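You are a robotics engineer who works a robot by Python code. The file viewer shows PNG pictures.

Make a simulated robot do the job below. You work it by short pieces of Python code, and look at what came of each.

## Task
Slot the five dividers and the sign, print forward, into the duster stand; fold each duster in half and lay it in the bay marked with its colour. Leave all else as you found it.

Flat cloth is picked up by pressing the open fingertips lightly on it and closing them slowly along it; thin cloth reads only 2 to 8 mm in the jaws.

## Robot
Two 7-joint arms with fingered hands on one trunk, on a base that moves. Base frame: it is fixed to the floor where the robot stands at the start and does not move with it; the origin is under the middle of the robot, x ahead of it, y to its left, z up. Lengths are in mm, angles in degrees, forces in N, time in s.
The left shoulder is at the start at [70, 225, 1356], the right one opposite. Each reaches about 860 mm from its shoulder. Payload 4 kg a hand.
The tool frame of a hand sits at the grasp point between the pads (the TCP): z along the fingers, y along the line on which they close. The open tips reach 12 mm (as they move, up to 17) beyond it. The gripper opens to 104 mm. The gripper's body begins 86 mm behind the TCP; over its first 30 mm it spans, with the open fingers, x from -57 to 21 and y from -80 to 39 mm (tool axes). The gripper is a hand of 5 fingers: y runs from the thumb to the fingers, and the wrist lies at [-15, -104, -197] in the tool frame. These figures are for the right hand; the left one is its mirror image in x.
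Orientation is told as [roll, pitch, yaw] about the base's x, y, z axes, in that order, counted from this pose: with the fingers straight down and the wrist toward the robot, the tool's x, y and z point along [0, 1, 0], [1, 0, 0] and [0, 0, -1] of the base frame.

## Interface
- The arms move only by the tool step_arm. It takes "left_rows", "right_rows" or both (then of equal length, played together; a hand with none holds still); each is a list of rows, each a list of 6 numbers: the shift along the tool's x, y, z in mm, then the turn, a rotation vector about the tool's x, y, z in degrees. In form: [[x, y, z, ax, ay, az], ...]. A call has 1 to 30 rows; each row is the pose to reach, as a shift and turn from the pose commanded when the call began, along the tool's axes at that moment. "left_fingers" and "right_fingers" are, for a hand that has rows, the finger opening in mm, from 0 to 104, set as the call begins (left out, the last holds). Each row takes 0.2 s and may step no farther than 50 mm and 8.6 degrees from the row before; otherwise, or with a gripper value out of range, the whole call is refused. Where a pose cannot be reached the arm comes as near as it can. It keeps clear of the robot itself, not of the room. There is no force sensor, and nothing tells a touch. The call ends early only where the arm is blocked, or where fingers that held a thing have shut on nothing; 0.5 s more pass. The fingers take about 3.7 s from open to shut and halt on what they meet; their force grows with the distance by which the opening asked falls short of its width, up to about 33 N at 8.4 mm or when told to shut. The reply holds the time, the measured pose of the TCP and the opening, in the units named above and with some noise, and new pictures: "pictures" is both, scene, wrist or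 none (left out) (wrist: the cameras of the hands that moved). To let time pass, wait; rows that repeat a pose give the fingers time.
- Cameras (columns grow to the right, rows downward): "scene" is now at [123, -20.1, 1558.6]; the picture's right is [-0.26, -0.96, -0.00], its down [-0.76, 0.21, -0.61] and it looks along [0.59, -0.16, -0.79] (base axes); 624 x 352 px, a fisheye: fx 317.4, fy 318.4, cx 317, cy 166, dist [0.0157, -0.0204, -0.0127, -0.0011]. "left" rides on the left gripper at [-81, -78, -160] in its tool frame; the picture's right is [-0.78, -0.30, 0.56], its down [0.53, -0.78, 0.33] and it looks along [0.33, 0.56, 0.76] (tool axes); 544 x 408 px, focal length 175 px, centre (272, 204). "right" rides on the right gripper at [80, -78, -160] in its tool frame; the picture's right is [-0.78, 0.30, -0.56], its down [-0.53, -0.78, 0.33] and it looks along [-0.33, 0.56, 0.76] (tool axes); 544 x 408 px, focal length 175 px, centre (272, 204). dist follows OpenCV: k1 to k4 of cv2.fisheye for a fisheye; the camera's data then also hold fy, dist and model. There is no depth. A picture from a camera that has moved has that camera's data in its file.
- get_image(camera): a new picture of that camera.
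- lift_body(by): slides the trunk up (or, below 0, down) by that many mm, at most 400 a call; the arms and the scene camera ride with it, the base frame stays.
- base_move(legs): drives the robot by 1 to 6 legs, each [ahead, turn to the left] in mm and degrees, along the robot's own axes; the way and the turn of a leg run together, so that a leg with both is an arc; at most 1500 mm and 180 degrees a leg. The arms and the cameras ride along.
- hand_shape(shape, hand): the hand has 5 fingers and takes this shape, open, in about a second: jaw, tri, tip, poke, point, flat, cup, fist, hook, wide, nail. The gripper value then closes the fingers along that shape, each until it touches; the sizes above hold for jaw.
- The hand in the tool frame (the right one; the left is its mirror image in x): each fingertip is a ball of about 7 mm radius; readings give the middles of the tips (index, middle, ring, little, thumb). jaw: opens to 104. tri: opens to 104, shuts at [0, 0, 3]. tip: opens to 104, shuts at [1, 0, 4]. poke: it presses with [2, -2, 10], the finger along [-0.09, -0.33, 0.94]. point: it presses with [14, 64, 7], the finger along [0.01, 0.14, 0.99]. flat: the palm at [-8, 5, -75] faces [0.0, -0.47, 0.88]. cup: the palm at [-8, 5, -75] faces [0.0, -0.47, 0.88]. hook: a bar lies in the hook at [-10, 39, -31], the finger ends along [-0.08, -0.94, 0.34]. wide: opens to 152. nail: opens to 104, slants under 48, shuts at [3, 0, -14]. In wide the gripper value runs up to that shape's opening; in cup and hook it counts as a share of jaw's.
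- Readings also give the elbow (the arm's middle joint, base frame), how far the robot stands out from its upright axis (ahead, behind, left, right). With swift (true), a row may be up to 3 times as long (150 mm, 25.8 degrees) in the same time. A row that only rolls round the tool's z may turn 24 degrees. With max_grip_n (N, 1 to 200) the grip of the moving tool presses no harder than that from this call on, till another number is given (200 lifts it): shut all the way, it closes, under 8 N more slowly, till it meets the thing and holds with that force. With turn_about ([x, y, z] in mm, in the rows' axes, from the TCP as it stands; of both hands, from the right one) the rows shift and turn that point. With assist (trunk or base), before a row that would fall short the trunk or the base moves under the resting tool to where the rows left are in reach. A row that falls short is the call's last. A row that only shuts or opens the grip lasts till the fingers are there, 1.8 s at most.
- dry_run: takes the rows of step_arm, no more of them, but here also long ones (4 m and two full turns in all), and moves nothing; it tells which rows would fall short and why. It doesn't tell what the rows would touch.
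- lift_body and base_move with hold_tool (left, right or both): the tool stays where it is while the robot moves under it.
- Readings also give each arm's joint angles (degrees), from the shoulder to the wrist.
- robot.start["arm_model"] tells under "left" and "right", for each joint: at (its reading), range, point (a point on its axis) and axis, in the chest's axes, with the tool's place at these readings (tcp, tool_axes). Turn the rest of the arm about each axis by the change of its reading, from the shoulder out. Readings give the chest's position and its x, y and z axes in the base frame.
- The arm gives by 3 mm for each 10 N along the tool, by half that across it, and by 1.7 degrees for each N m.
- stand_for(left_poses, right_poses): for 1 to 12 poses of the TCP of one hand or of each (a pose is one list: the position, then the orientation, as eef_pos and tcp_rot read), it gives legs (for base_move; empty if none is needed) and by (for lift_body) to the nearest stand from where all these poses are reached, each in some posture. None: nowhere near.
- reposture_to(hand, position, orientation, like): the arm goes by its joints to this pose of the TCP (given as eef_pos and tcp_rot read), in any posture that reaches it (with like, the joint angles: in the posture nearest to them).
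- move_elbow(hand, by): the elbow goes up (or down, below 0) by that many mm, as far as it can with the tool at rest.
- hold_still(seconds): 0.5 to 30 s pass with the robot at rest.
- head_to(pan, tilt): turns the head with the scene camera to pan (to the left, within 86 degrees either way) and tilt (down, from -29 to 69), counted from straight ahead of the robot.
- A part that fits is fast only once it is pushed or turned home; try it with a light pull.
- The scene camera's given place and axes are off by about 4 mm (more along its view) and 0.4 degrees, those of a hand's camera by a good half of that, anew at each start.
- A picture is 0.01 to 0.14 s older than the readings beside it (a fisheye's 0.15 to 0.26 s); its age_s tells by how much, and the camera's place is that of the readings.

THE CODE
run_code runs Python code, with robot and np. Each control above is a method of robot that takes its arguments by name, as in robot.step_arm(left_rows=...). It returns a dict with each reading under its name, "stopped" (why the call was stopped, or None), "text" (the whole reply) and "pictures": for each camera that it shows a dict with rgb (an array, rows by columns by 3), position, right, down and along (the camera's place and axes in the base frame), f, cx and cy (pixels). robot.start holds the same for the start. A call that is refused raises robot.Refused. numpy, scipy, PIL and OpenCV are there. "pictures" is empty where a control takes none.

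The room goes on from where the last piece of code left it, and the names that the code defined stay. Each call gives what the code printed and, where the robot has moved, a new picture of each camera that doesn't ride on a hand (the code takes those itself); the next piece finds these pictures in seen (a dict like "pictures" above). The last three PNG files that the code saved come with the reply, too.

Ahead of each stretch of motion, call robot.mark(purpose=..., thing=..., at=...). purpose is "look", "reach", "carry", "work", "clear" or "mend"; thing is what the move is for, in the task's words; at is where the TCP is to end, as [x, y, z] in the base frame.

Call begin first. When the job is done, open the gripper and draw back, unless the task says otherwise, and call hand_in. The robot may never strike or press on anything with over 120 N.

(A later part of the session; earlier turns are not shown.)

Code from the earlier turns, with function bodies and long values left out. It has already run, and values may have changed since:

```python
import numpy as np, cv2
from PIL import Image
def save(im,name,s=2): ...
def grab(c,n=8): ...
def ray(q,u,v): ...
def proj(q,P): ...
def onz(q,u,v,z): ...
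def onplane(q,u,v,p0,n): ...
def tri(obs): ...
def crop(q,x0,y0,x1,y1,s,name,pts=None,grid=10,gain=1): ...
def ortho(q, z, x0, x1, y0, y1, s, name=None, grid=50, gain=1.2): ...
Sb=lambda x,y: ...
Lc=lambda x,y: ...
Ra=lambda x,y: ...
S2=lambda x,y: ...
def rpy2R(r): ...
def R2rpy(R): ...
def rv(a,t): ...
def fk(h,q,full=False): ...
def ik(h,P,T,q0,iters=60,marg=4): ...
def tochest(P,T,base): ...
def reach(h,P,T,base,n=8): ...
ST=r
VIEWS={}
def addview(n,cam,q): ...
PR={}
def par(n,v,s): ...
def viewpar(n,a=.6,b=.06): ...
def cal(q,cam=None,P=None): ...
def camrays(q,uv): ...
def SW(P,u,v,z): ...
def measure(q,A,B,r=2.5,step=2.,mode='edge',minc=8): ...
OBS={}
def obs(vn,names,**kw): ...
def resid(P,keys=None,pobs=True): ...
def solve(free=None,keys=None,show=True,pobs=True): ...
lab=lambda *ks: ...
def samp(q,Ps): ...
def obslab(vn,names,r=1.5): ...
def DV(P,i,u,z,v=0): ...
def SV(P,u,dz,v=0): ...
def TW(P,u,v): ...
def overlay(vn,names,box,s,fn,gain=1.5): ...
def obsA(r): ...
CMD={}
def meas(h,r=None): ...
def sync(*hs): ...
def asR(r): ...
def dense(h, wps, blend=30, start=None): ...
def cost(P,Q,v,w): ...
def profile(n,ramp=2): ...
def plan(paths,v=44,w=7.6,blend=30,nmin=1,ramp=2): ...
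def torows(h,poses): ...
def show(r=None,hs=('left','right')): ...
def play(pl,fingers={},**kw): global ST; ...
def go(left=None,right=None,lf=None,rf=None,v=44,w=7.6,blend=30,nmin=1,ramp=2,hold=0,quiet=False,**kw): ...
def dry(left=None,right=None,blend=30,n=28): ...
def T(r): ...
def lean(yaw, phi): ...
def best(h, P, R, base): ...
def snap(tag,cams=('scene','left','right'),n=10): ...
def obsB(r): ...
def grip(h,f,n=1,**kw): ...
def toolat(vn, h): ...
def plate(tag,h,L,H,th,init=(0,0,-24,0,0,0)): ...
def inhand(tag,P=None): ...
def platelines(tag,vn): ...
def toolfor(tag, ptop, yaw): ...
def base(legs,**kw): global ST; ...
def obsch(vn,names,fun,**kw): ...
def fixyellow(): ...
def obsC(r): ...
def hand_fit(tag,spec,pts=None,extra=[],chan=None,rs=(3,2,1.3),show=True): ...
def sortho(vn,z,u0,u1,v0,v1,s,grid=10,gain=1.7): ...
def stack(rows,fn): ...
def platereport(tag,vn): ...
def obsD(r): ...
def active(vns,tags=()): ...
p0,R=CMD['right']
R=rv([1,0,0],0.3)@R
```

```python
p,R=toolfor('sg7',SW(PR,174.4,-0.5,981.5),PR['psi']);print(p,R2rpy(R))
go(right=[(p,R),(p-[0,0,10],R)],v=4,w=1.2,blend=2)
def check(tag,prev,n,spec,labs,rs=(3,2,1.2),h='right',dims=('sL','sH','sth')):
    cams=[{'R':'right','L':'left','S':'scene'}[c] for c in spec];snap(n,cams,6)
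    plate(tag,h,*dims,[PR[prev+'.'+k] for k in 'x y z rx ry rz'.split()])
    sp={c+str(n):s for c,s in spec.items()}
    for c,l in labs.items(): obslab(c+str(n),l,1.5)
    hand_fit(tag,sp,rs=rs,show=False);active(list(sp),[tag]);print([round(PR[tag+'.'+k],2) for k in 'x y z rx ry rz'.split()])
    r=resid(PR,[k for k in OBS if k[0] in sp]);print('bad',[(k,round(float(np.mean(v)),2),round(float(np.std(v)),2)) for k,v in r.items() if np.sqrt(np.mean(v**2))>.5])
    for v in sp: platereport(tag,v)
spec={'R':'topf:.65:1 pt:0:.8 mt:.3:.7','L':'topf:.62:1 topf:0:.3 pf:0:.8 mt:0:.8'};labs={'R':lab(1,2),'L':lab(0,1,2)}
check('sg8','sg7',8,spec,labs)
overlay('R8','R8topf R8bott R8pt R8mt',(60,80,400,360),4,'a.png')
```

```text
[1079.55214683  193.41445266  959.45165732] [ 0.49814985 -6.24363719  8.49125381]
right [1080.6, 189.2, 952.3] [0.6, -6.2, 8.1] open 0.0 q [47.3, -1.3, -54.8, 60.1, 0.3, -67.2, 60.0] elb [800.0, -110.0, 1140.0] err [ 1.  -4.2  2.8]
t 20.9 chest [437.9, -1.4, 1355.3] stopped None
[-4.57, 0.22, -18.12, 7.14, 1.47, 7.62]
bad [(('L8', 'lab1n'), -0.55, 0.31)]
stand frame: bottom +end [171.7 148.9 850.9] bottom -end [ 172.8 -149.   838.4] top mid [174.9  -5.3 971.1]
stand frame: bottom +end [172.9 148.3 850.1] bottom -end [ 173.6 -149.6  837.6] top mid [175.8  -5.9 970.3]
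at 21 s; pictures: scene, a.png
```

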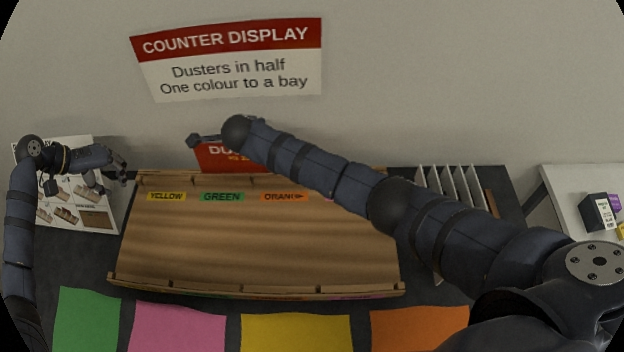

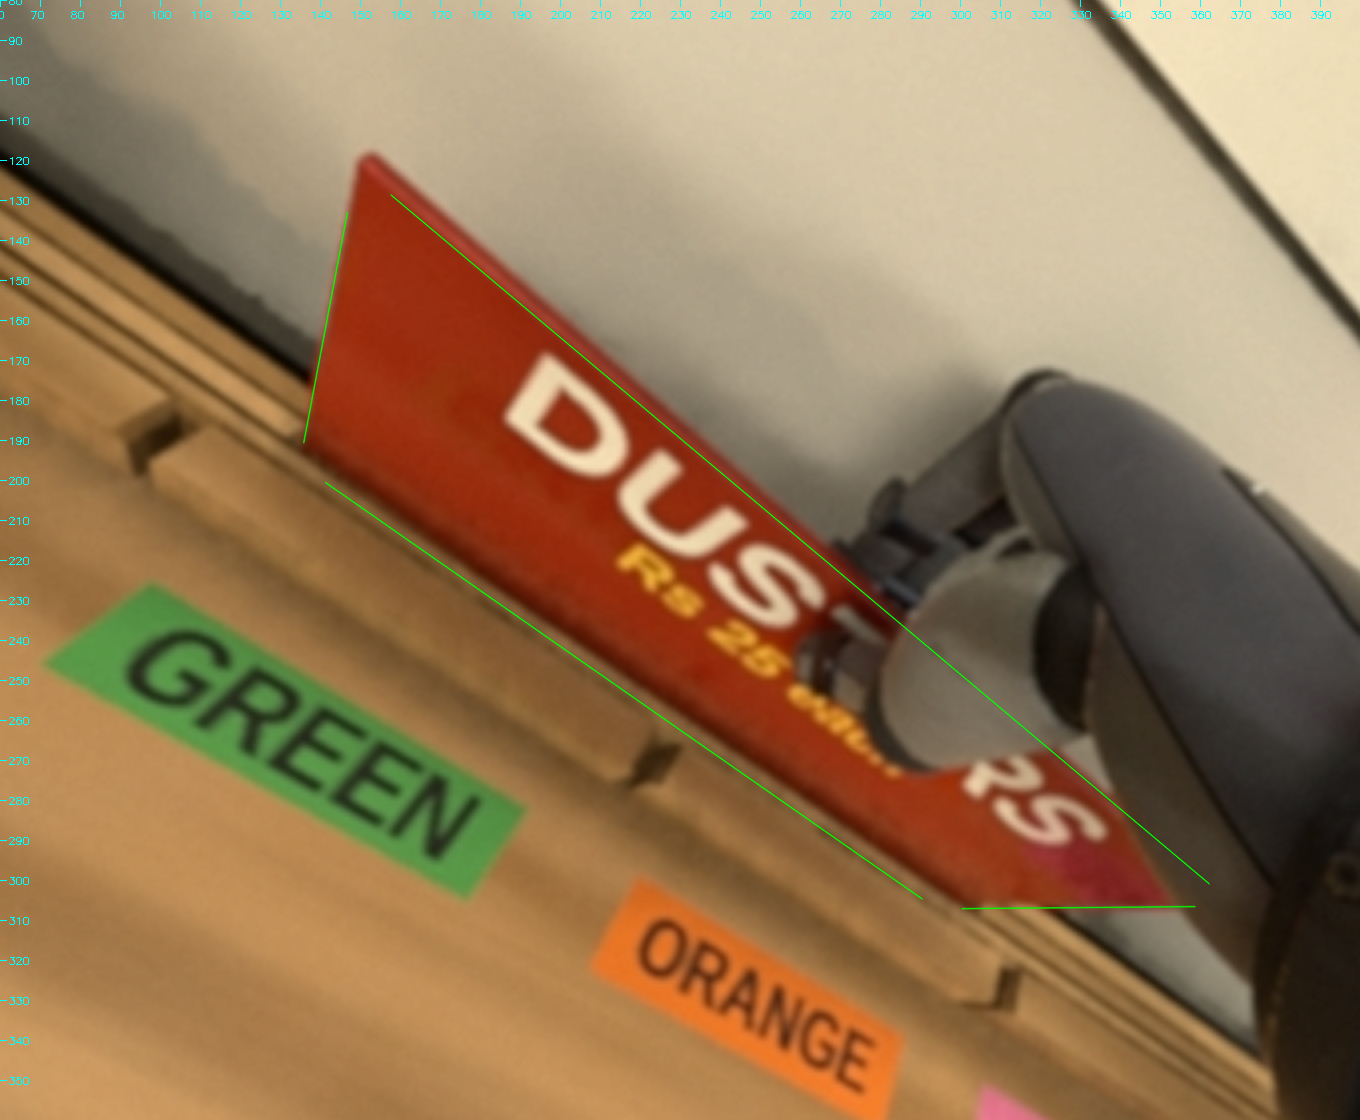

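```python
hand_fit('sg8',{'R8':spec['R'],'L8':spec['L']},pts=[('R8',(1,0,0),(60+370/4,80+158/4))]+[('R8',(1,-1,.8),(136.5,188.)),('R8',(-1,-1,.5),(330,306.5))],rs=(2,1.2),show=False)
overlay('R8','R8topf R8bott R8pt R8mt',(60,80,400,360),4,'a.png')
overlay('L8','L8topf L8bott L8pf L8pt L8mt',(220,0,380,240),5,'b.png')
active(['R8','L8'],['sg8']);print([round(PR['sg8.'+k],2) for k in 'x y z rx ry rz'.split()]);platereport('sg8','R8');platereport('sg8','L8')
stack([sortho('R8',860,135,200,-200,200,4.5),sortho('L8',860,135,200,-200,200,4.5),sortho('R6',860,135,200,-200,200,4.5)],'c.png')
print(ST['right_fingertips'])
```

```text
[-4.2, 2.02, -24.38, 8.36, 0.85, 7.68]
stand frame: bottom +end [170.4 147.9 855.6] bottom -end [ 171.  -150.2  846.7] top mid [176.   -4.9 977.5]
stand frame: bottom +end [171.6 147.3 854.7] bottom -end [ 171.8 -150.7  845.9] top mid [176.9  -5.5 976.7]
[[5.9, 3.3, 4.2], [-9.6, 4.3, 3.9], [-29.6, 1.7, 1.3], [-42.1, 1.3, -12.8], [-1.5, -9.3, 1.1]]
at 21 s; pictures: a.png, b.png, c.png
```

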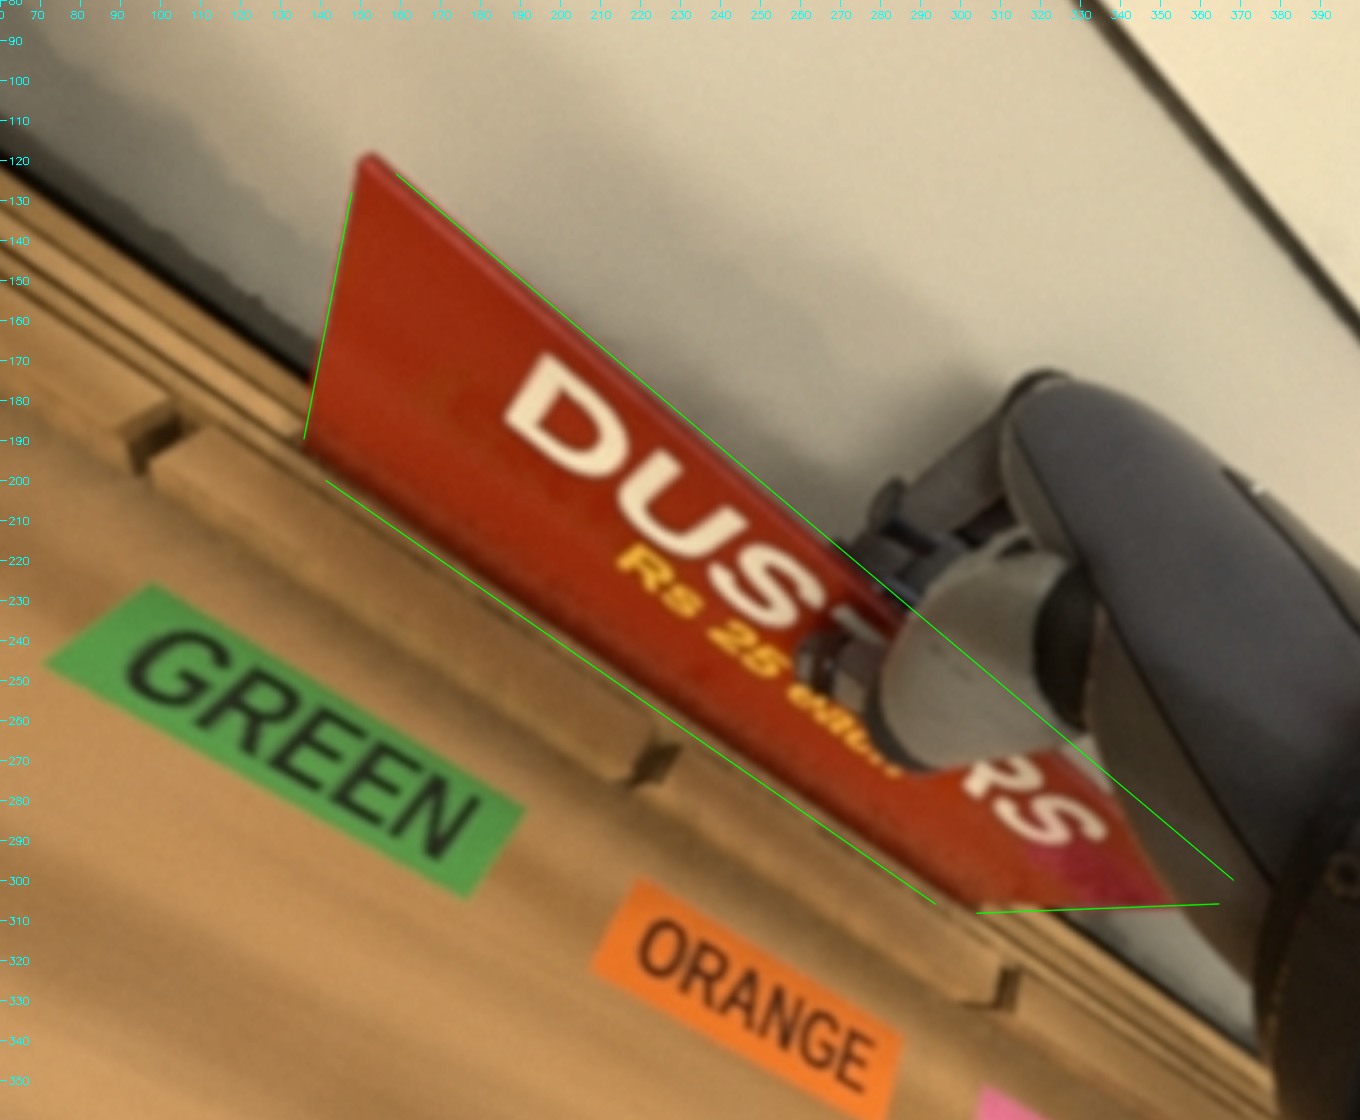

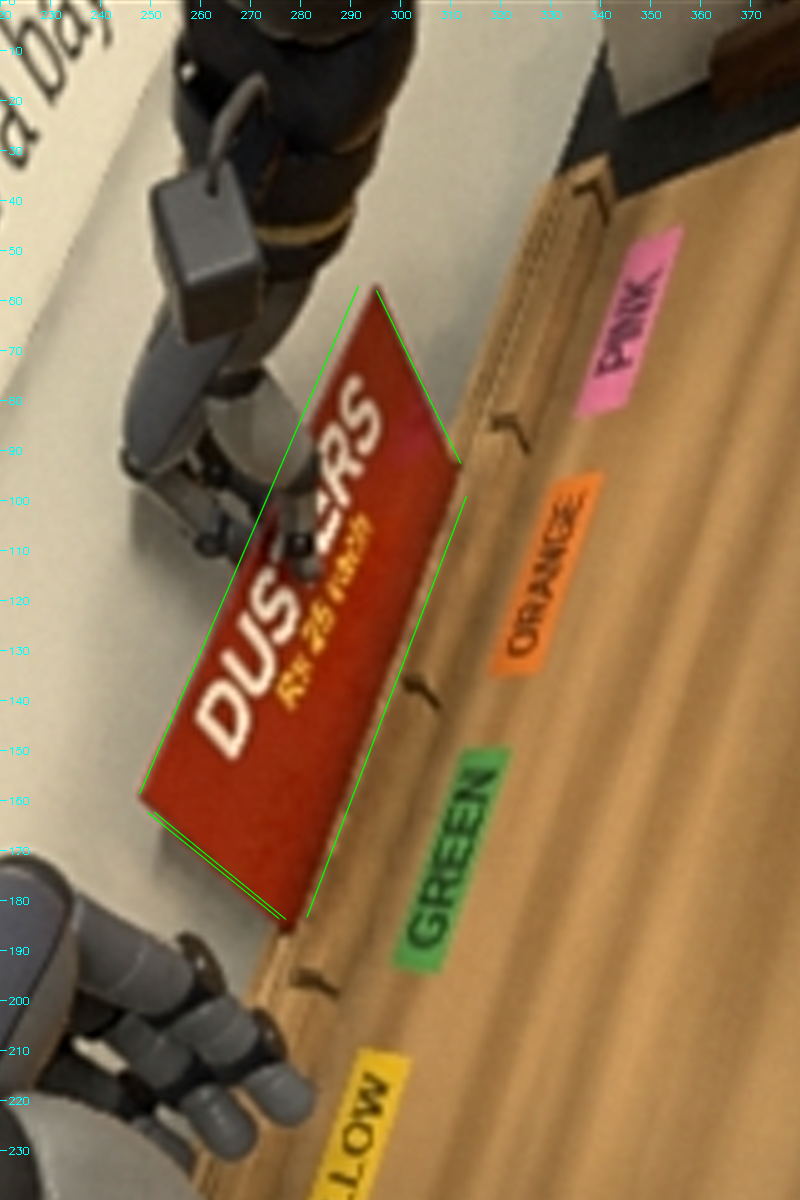

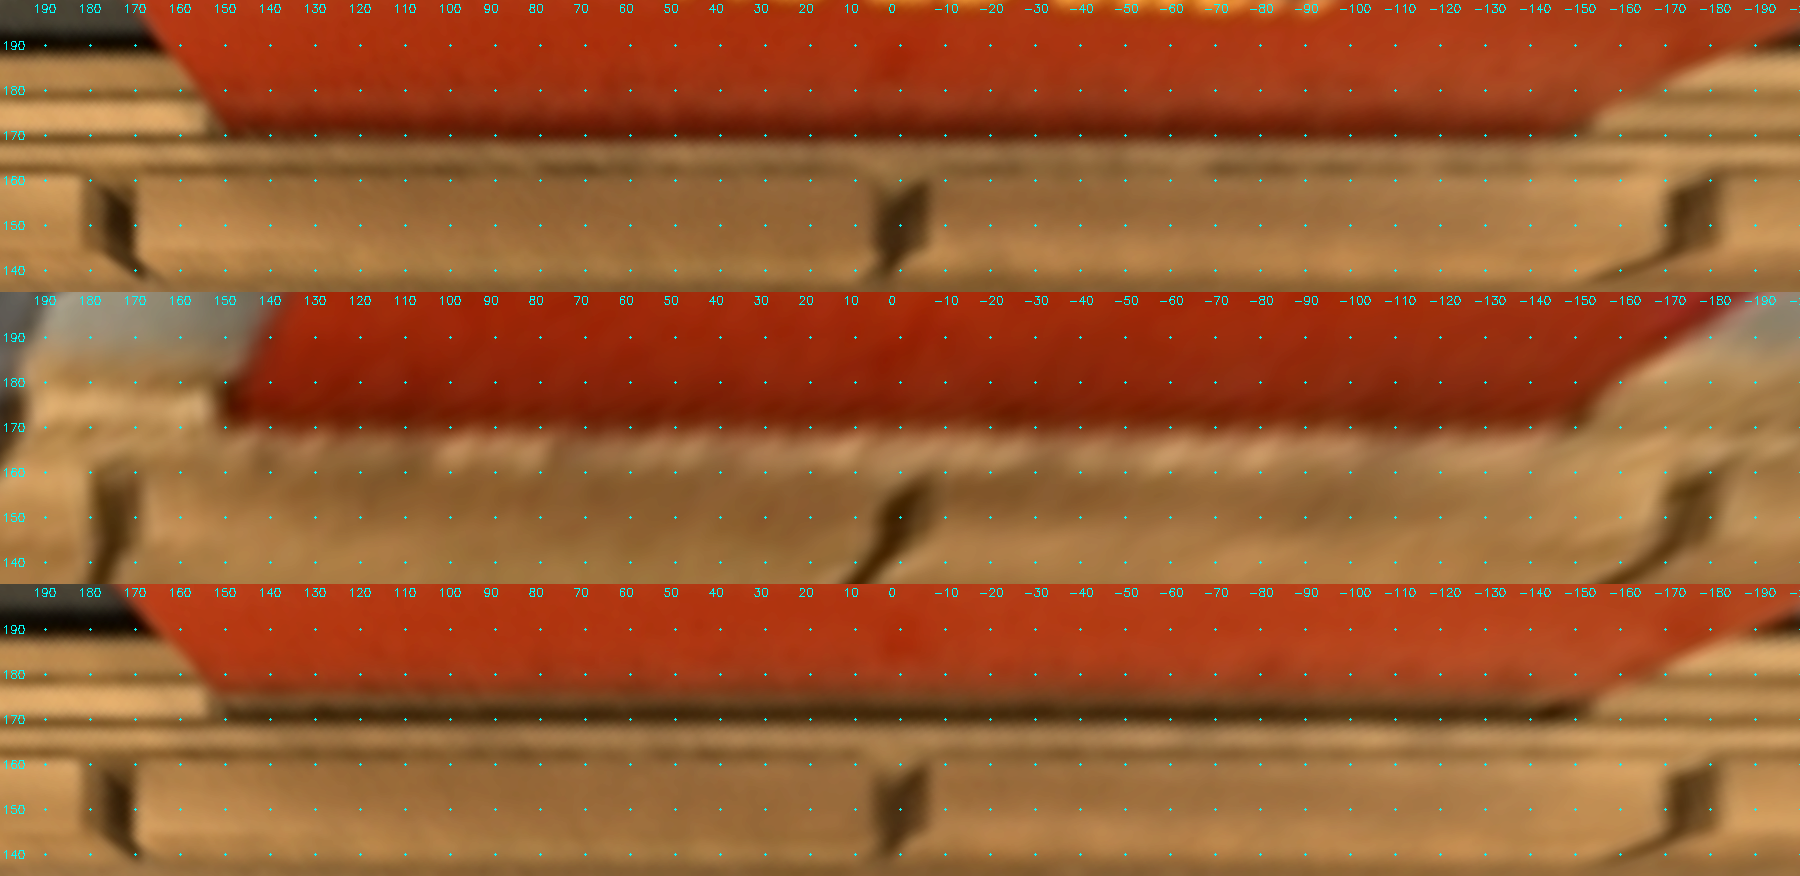

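```python
robot.mark(purpose='mend',thing='sign',at=[1080,188,953])
pm,Rm=meas('right')
go(right=[(pm+[-0.5,-1.0,1.5],Rm)],v=3,w=1)
red=lambda im:im[...,0]-2*im[...,1]+0.6*im[...,2]
snap(9,('right','left'),8)
crop(VIEWS['R9'],120,100,380,330,5,'a.png',gain=1.6);crop(VIEWS['L9'],235,45,330,200,8,'b.png',gain=1.6)
```

```text
right [1079.8, 189.3, 953.9] [0.7, -6.2, 8.3] open 0.0 q [47.0, -0.8, -54.7, 61.4, 0.4, -67.7, 59.9] elb [800.0, -113.0, 1139.0] err [-0.3  1.1  0.1]
t 22.0 chest [438.8, 0.4, 1355.2] stopped None
at 22 s; pictures: scene, a.png, b.png
```

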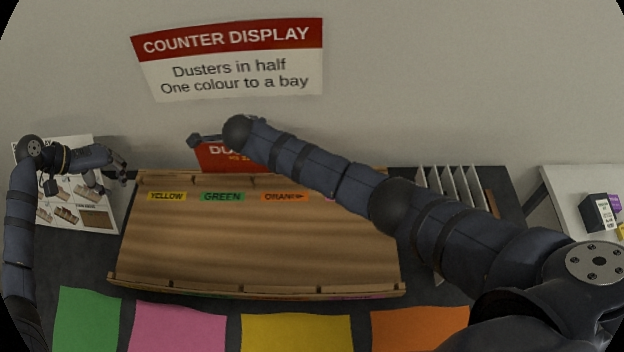

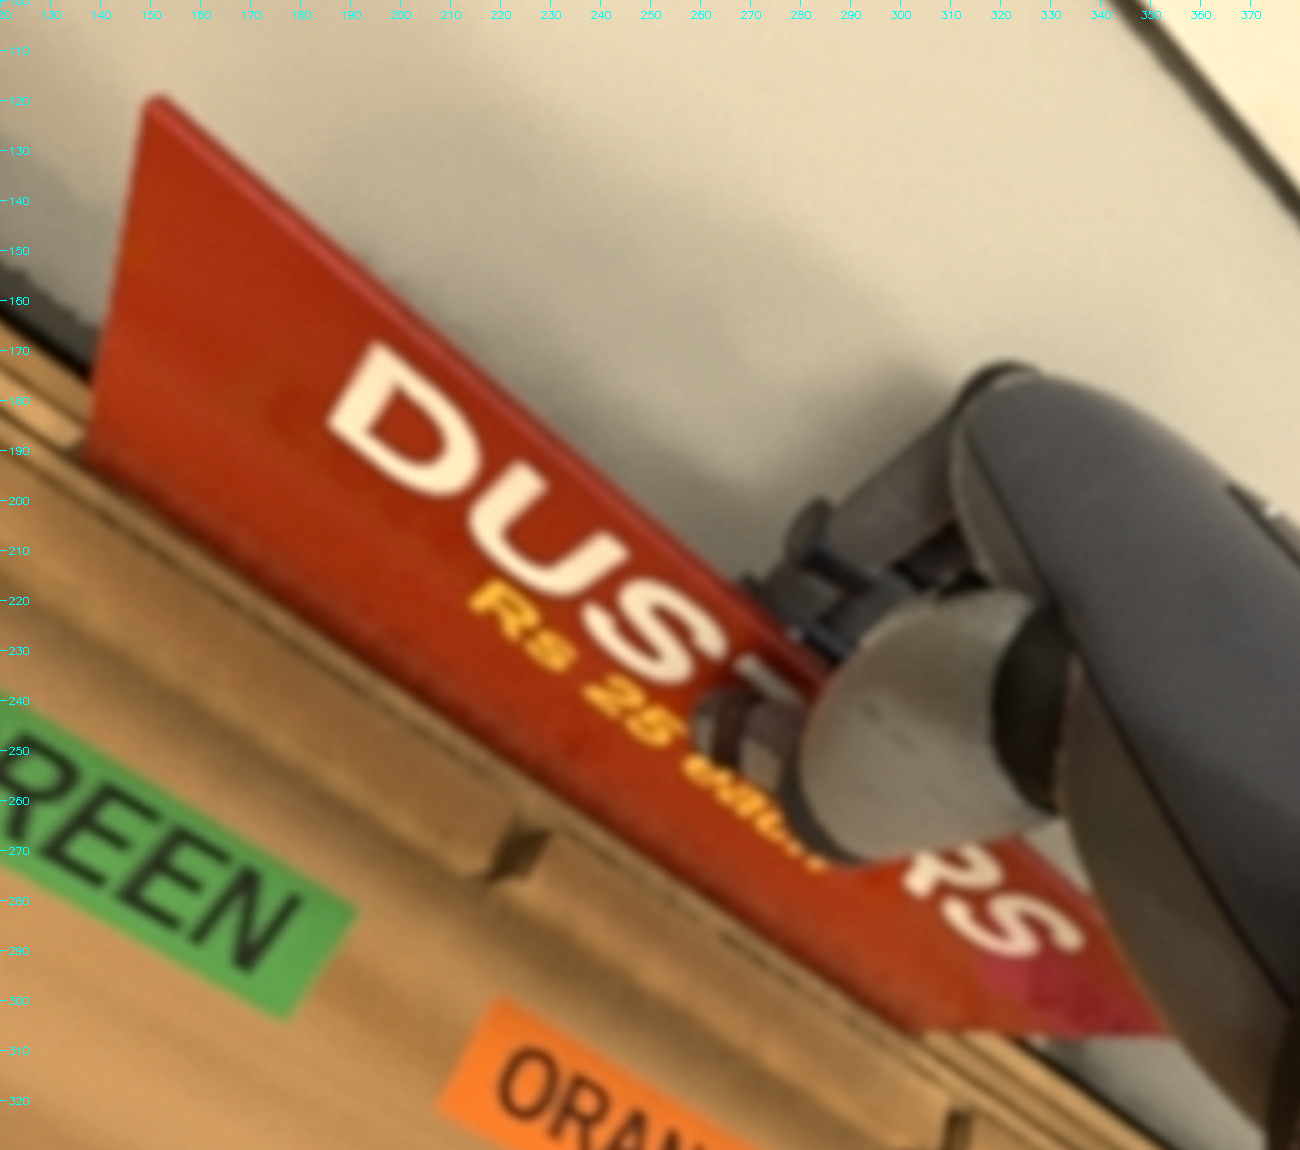

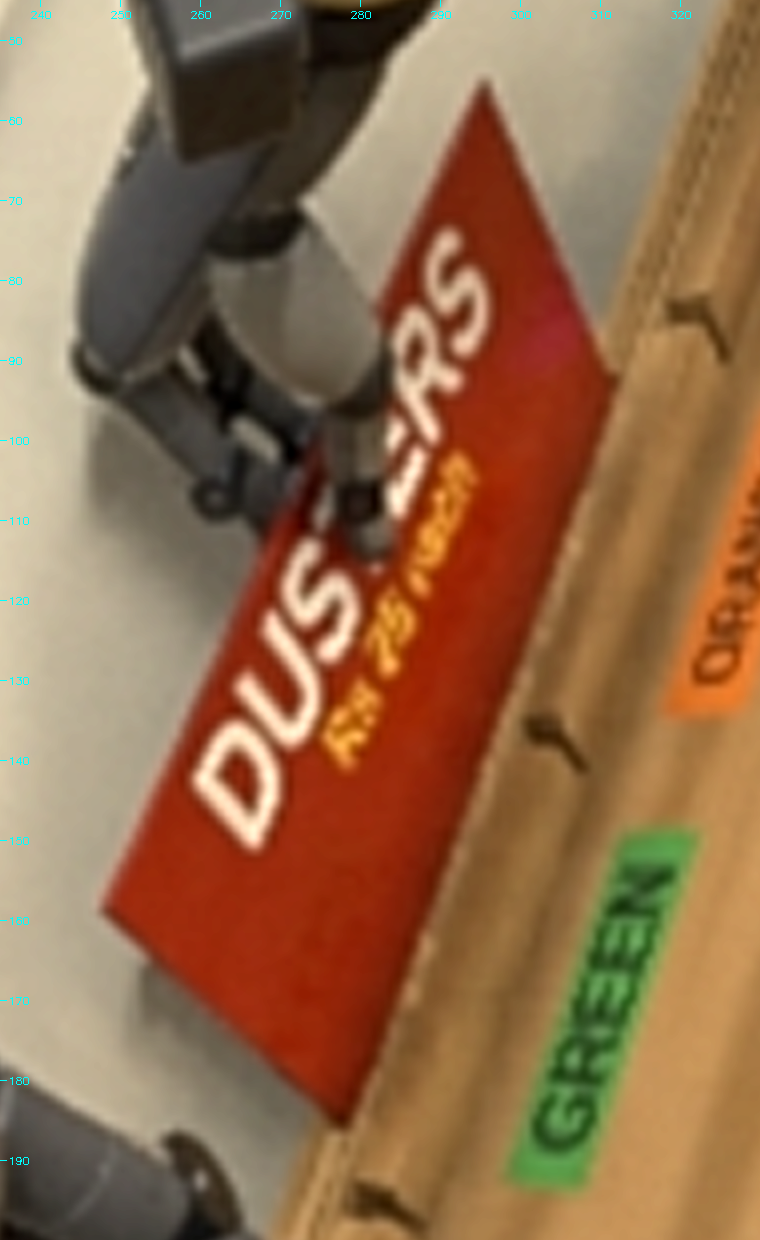

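```python
plate('sg9','right','sL','sH','sth',[-4,0.5,-23,6.3,1.5,8])
obslab('R9',lab(1,2),1.5);obslab('L9',lab(0,1,2),1.5)
hand_fit('sg9',{'R9':spec['R'],'L9':spec['L']},pts=[('R9',(1,0,0),(120+157/5,100+103/5)),('L9',(1,1,0),(235+100/8,45+910/8)),('L9',(-1,1,0),(235+485/8,45+75/8)),('R9',(1,-1,.9),(137.3,188.))],rs=(1.5,1.2))
active(['R9','L9'],['sg9']);print([round(PR['sg9.'+k],2) for k in 'x y z rx ry rz'.split()]);platereport('sg9','R9');platereport('sg9','L9')
overlay('R9','R9topf R9bott R9pt R9mt',(120,100,380,330),4,'a.png')
overlay('L9','L9topf L9bott L9pf L9pt L9mt',(235,45,330,200),6,'b.png')
```

```text
bad: [(('R9', 'R9mt'), -0.02, 0.58)]
{'sg9.x': (-3.51, 0.3), 'sg9.y': (-1.12, 0.44), 'sg9.z': (-22.79, 0.51), 'sg9.rx': (7.26, 0.48), 'sg9.ry': (1.31, 0.15), 'sg9.rz': (8.97, 0.09)}
[-3.53, -1.07, -22.99, 7.33, 1.23, 8.93]
stand frame: bottom +end [171.8 149.6 857.2] bottom -end [ 166.7 -148.3  845.1] top mid [172.2  -4.5 977.6]
stand frame: bottom +end [172.7 149.  856.2] bottom -end [ 167.6 -148.9  844.2] top mid [173.1  -5.1 976.6]
at 22 s; pictures: a.png, b.png
```

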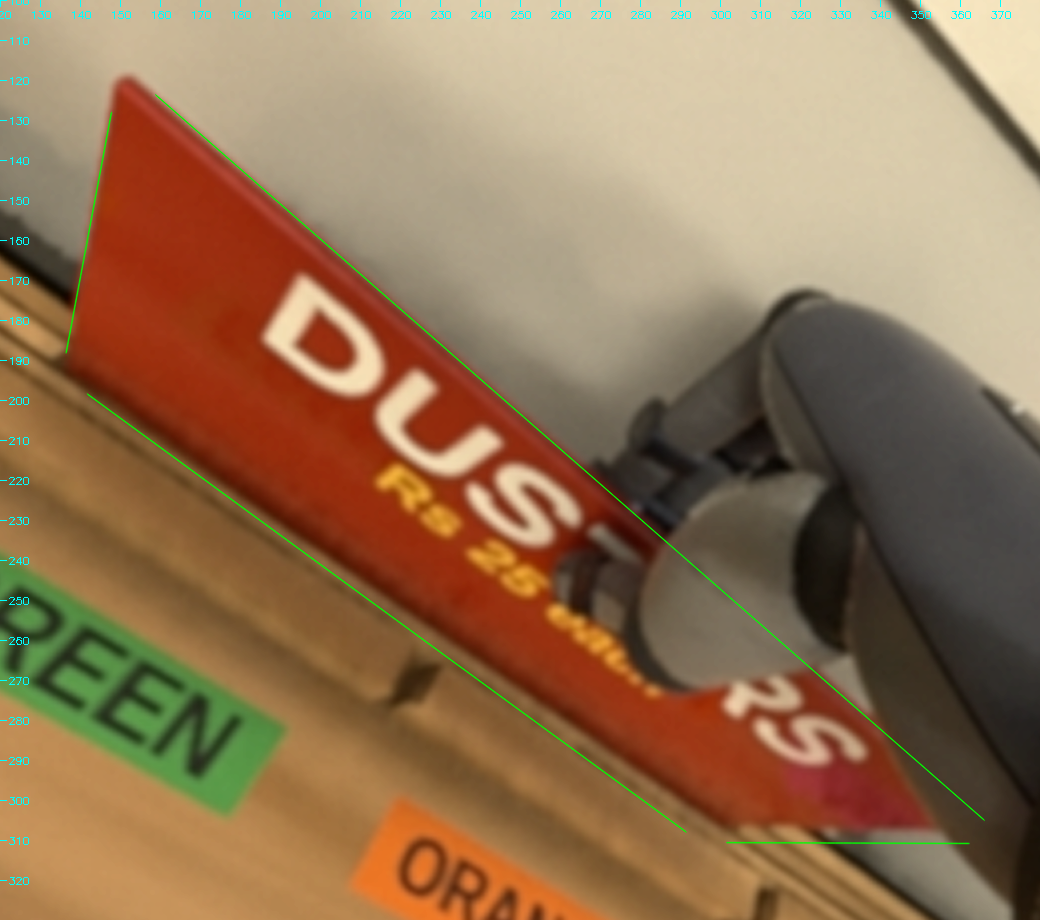

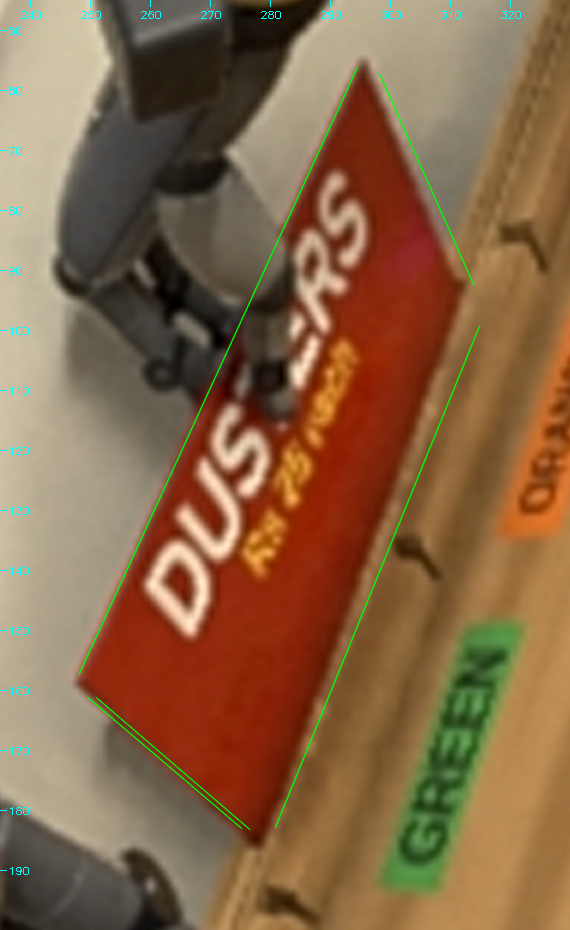

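```python
PR.update({'sg9.y':0.5,'sg9.rx':6.3,'sg9.rz':8.0,'sg9.ry':1.3})
red=lambda im:(im[...,0]-im[...,1])*1.0-0.6*im[...,1]
hand_fit('sg9',{'R9':spec['R'],'L9':spec['L']},rs=(4,3,2),chan=red)
active(['R9','L9'],['sg9']);print([round(PR['sg9.'+k],2) for k in 'x y z rx ry rz'.split()]);platereport('sg9','R9');platereport('sg9','L9')
overlay('R9','R9topf R9bott R9pt R9mt',(120,100,380,330),4,'a.png')
overlay('L9','L9topf L9bott L9pf L9pt L9mt',(235,45,330,200),6,'b.png')
```

```text
bad: [(('R9', 'R9mt'), -0.21, 0.54)]
{'sg9.x': (-4.25, 0.29), 'sg9.y': (0.14, 0.38), 'sg9.z': (-21.7, 0.46), 'sg9.rx': (6.1, 0.42), 'sg9.ry': (1.9, 0.15), 'sg9.rz': (8.07, 0.09)}
[-4.33, 0.04, -21.77, 6.05, 1.93, 8.06]
stand frame: bottom +end [173.5 150.6 858.1] bottom -end [ 173.1 -147.2  842.1] top mid [173.6  -5.1 976.5]
stand frame: bottom +end [174.3 149.9 857. ] bottom -end [ 174.  -147.9  841.2] top mid [174.4  -5.7 975.5]
at 22 s; pictures: a.png, b.png
```

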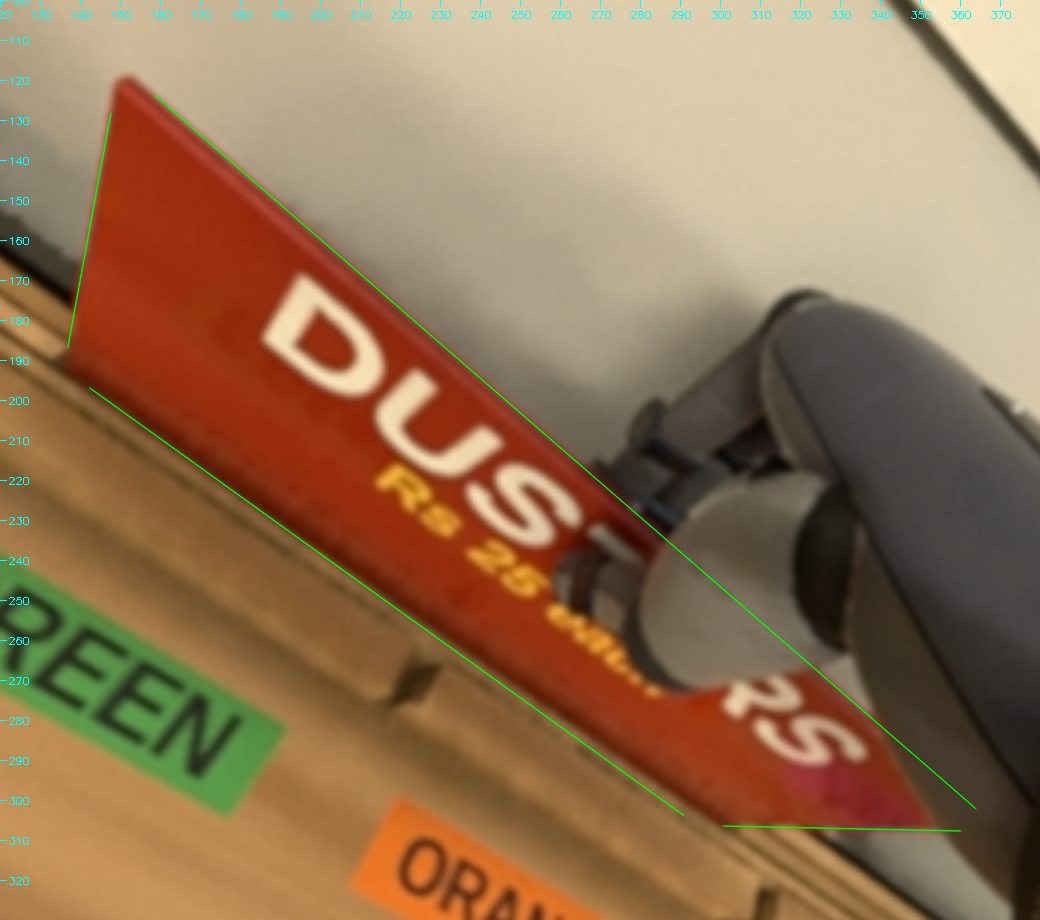

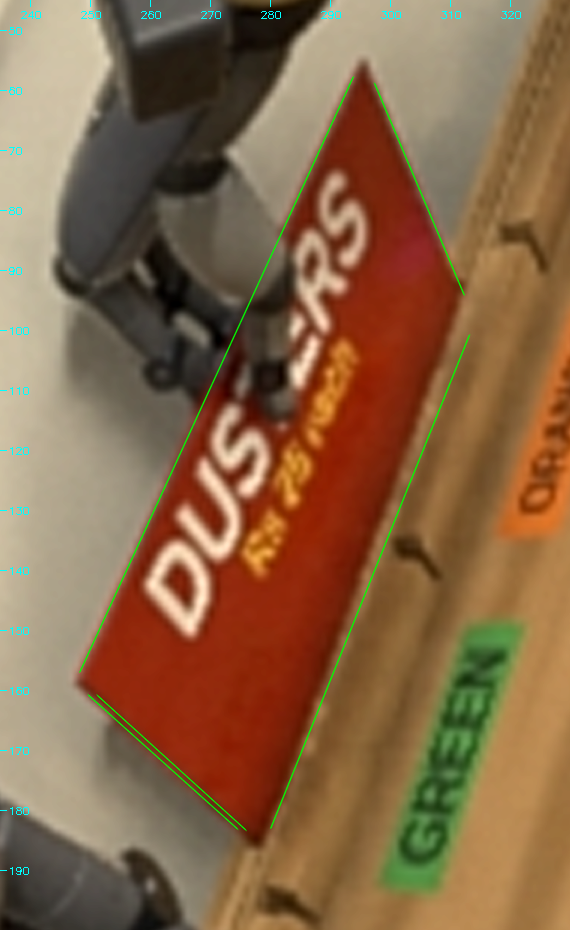

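```python
W=platelines('sg9','R9');Lc_=W(PR,1,0,1);Rc_=W(PR,-1,0,1)
ax=rv([0,0,1],PR['psi'])@[1,0,0]
def about(pose,c,a,t):
    Q=rv(a,t);return c+Q@(pose[0]-c),Q@pose[1]
A=about(CMD['right'],Lc_,ax,-1.9);A=(A[0]+[0.3,0.3,1],A[1])
Rc2=Lc_+rv(ax,-1.9)@(Rc_-Lc_)+[0,0,1]
B=about(A,Rc2,ax,-1.45);C=(B[0]-[0,0,5],B[1])
print(A[0],B[0],R2rpy(B[1]),Rc2)
go(right=[A,B,C],v=2.5,w=.7,blend=1)
def check(tag,prev,n,spec,labs,rs=(4,3,2),h='right',dims=('sL','sH','sth'),chan=None):
    cams=[{'R':'right','L':'left','S':'scene'}[c] for c in spec];snap(n,cams,6)
    plate(tag,h,*dims,[PR[prev+'.'+k] for k in 'x y z rx ry rz'.split()])
    sp={c+str(n):s for c,s in spec.items()}
    for c,l in labs.items(): obslab(c+str(n),l,1.5)
    hand_fit(tag,sp,rs=rs,show=False,chan=chan);active(list(sp),[tag]);print([round(PR[tag+'.'+k],2) for k in 'x y z rx ry rz'.split()])
    r=resid(PR,[k for k in OBS if k[0] in sp]);print('bad',[(k,round(float(np.mean(v)),2),round(float(np.std(v)),2)) for k,v in r.items() if np.sqrt(np.mean(v**2))>.5])
    for v in sp: platereport(tag,v)
check('sg10','sg9',10,spec,labs,chan=red)
overlay('R10','R10topf R10bott R10pt R10mt',(120,100,380,330),4,'a.png')
overlay('L10','L10topf L10bott L10pf L10pt L10mt',(235,45,330,200),6,'b.png')
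```

```text
[1080.37208764  191.75587856  959.80427452] [1080.3493171   194.41198178  955.99560722] [-2.73725885 -5.74623696  8.44738121] [1078.07881128   42.56993098  852.94754519]
right [1079.7, 194.9, 951.3] [-2.8, -5.7, 8.6] open 0.0 q [52.4, -1.4, -63.9, 56.9, 5.8, -68.7, 63.9] elb [815.0, -104.0, 1161.0] err [-0.6  0.5  0.3]
t 24.3 chest [438.8, 0.6, 1355.0] stopped None
[-3.55, 0.13, -21.74, 5.93, 1.02, 8.0]
bad []
stand frame: bottom +end [173.7 148.6 843.9] bottom -end [ 173.4 -149.5  851.1] top mid [173.4   2.6 974. ]
stand frame: bottom +end [174.8 148.  843. ] bottom -end [ 174.2 -150.1  850.1] top mid [174.4   2.  973.1]
at 24 s; pictures: scene, a.png, b.png
```

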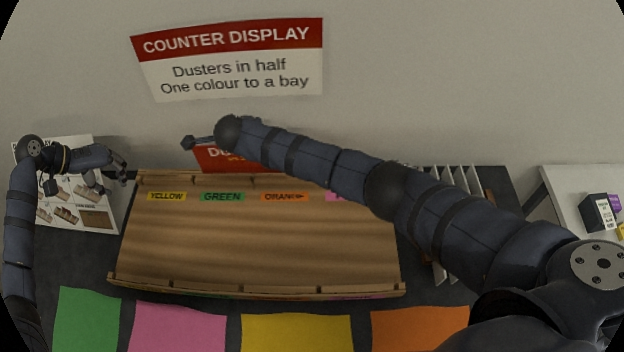

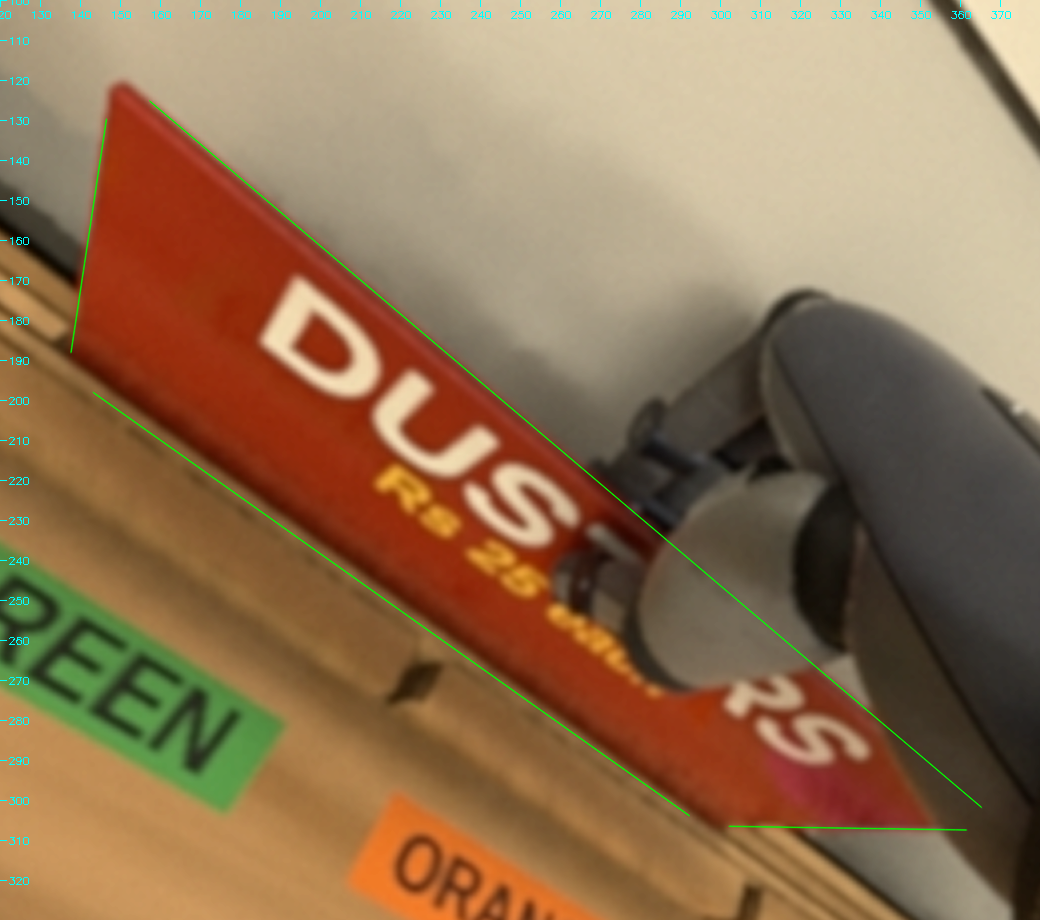

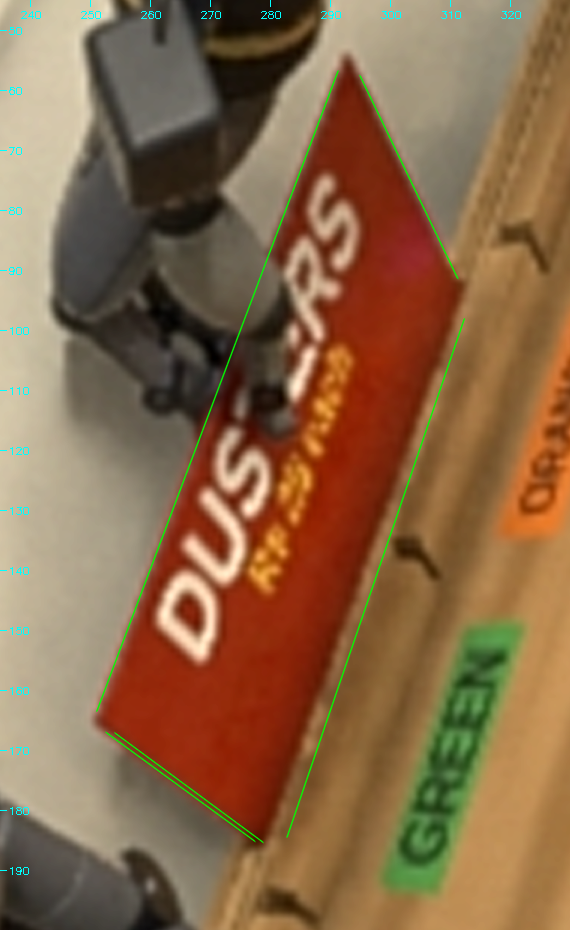

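```python
robot.mark(purpose='work',thing='sign',at=[1080,192,938])
W=platelines('sg10','R10');Lc_=W(PR,1,0,1)
A=about((CMD['right'][0]+[-0.3,0.7,0],CMD['right'][1]),Lc_,ax,1.3);B=(A[0]-[0,0,12],A[1])
go(right=[A,B],v=3.5,w=.8,blend=1)
check('sg11','sg10',11,spec,labs,chan=red)
overlay('L11','L11topf L11bott L11pf L11pt L11mt',(235,45,330,200),6,'b.png')
```

```text
right [1079.9, 193.2, 938.4] [-1.7, -6.0, 8.5] open 0.0 q [51.3, -1.2, -63.8, 55.8, 5.0, -66.0, 64.8] elb [812.0, -106.0, 1156.0] err [-0.2  0.5  2.7]
t 25.9 chest [437.8, -0.0, 1355.2] stopped None
[-4.08, -0.1, -22.11, 6.01, 1.56, 8.01]
bad [(('L11', 'lab1n'), -0.47, 0.32), (('L11', 'lab2n'), 0.51, 0.21)]
stand frame: bottom +end [173.5 149.7 835.5] bottom -end [ 173.4 -148.5  833.8] top mid [ 1.735e+02 -1.000e-01  9.612e+02]
stand frame: bottom +end [174.7 149.  834.7] bottom -end [ 174.3 -149.1  833.2] top mid [ 1.743e+02 -7.000e-01  9.605e+02]
at 26 s; pictures: scene, b.png
```

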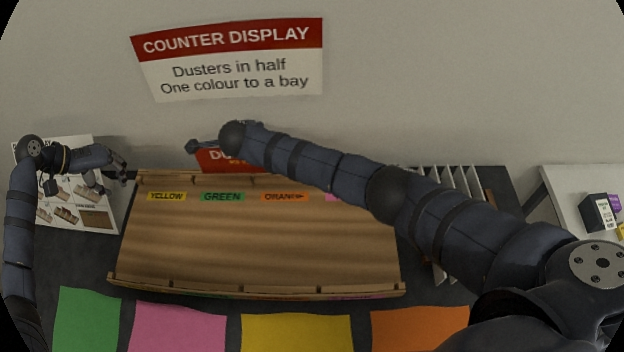

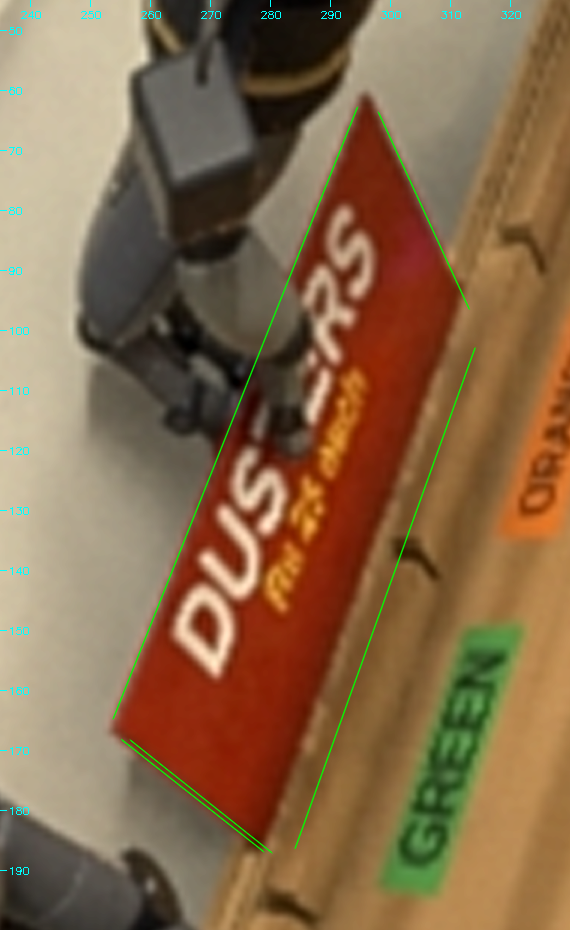

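```python
A=CMD['right'];go(right=[(A[0]-[0,0,5],A[1])],v=3)
check('sg12','sg11',12,spec,labs,chan=red)
```

```text
right [1080.2, 193.4, 937.9] [-1.6, -6.2, 8.6] open 0.0 q [51.2, -1.4, -63.8, 55.4, 4.8, -65.6, 64.9] elb [811.0, -105.0, 1156.0] err [0.1 0.7 7.2]
t 26.9 chest [437.0, -0.5, 1355.2] stopped None
[-4.12, 0.02, -22.53, 6.3, 1.47, 8.06]
bad [(('L12', 'lab1n'), -0.55, 0.36)]
stand frame: bottom +end [173.6 149.9 835.4] bottom -end [ 173.5 -148.2  833.6] top mid [1.737e+02 1.000e-01 9.611e+02]
stand frame: bottom +end [174.7 149.2 834.7] bottom -end [ 174.5 -149.   833. ] top mid [ 1.746e+02 -6.000e-01  9.604e+02]
at 27 s; pictures: scene
```

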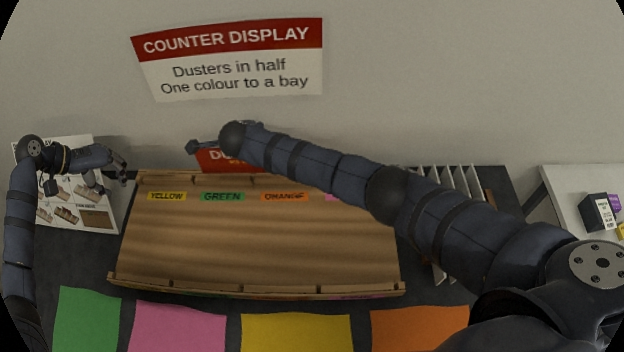

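```python
A=CMD['right'];go(right=[(A[0]+[0,0.5,10.5],A[1])],v=5)
check('sg13','sg12',13,spec,labs,chan=red)
```

```text
right [1079.9, 193.6, 940.8] [-1.7, -5.8, 8.5] open 0.0 q [51.3, -1.2, -63.5, 56.3, 5.1, -66.6, 64.5] elb [812.0, -106.0, 1156.0] err [-0.2  0.4 -0.4]
t 28.2 chest [438.8, 0.5, 1355.0] stopped None
[-3.45, -0.08, -21.88, 5.86, 0.75, 7.9]
bad [(('L13', 'lab1n'), -0.44, 0.32), (('L13', 'lab1r'), 0.33, 0.4), (('R13', 'R13mt'), -0.18, 0.48)]
stand frame: bottom +end [173.3 148.8 835.4] bottom -end [ 173.6 -149.4  838.4] top mid [1.733e+02 9.000e-01 9.635e+02]
stand frame: bottom +end [174.5 148.3 834.7] bottom -end [ 174.5 -149.9  837.5] top mid [1.743e+02 3.000e-01 9.627e+02]
at 28 s; pictures: scene
```

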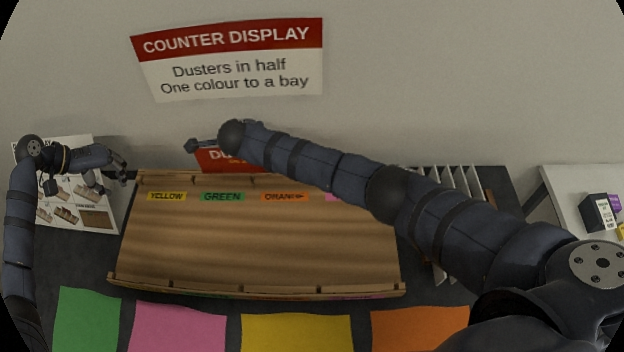

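```python
A=CMD['right'];go(right=[(A[0]+[0,-0.3,-5.5],A[1])],v=4,quiet=True)
robot.mark(purpose='clear',thing='sign',at=[1060,190,1010])
grip('right',22);show(hs=('right',));print(ST['right_fingertips'])
def shape(h,s):
    global ST
    r=robot.hand_shape(shape=s,hand=h);ST={**ST,**r};print(h,s,r[h+'_opening'],r[h+'_fingertips'],r['stopped'])
robot.mark(purpose='reach',thing='divider',at=[915,-272,875])
shape('left','tri')
pr,Rr=CMD['right']
RW=[(pr+[-4,0,60],Rr),((1030,60,1070),(0,0,35)),((1030,-305,1090),(0,0,90))]
LW=[((985,3,1045),(0,0,-59.5))]
dry(right=RW,left=LW)
snap(14,('left','right'),4);save(VIEWS['L14']['rgb'],'a.png',2);save(VIEWS['R14']['rgb'],'b.png',2)
```

```text
right [1079.5, 193.3, 936.1] [-1.8, -5.8, 8.6] open 21.4 q [51.0, -1.3, -63.6, 55.7, 4.8, -66.0, 64.7] elb [811.0, -106.0, 1155.0] err [-0.6  0.4  0.4]
t 30.1 chest [438.6, 0.5, 1355.0] stopped None
[[6.0, 19.1, 4.0], [-10.4, 18.1, 4.2], [-26.4, 17.4, 0.2], [-41.6, 19.8, -12.4], [0.3, -19.0, 2.8]]
left tri 97.4 [[-8.1, 54.1, 3.5], [9.4, 57.6, 3.9], [24.6, -7.9, -51.4], [37.5, -9.0, -56.2], [0.0, -58.3, 2.0]] None
16 rows: every row is in reach
left fingertips at the last pose, as now bent (base frame): [[1005.0, -47.0, 1042.0], [1022.0, -42.0, 1042.0], [1002.0, 23.0, 1097.0], [1012.0, 30.0, 1103.0], [955.0, 54.0, 1044.0]]
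right fingertips at the last pose, as now bent (base frame): [[1023.0, -287.0, 1087.0], [1040.0, -287.0, 1087.0], [1056.0, -286.0, 1090.0], [1071.0, -285.0, 1103.0], [1029.0, -324.0, 1088.0]]
at 31 s; pictures: scene, a.png, b.png
```

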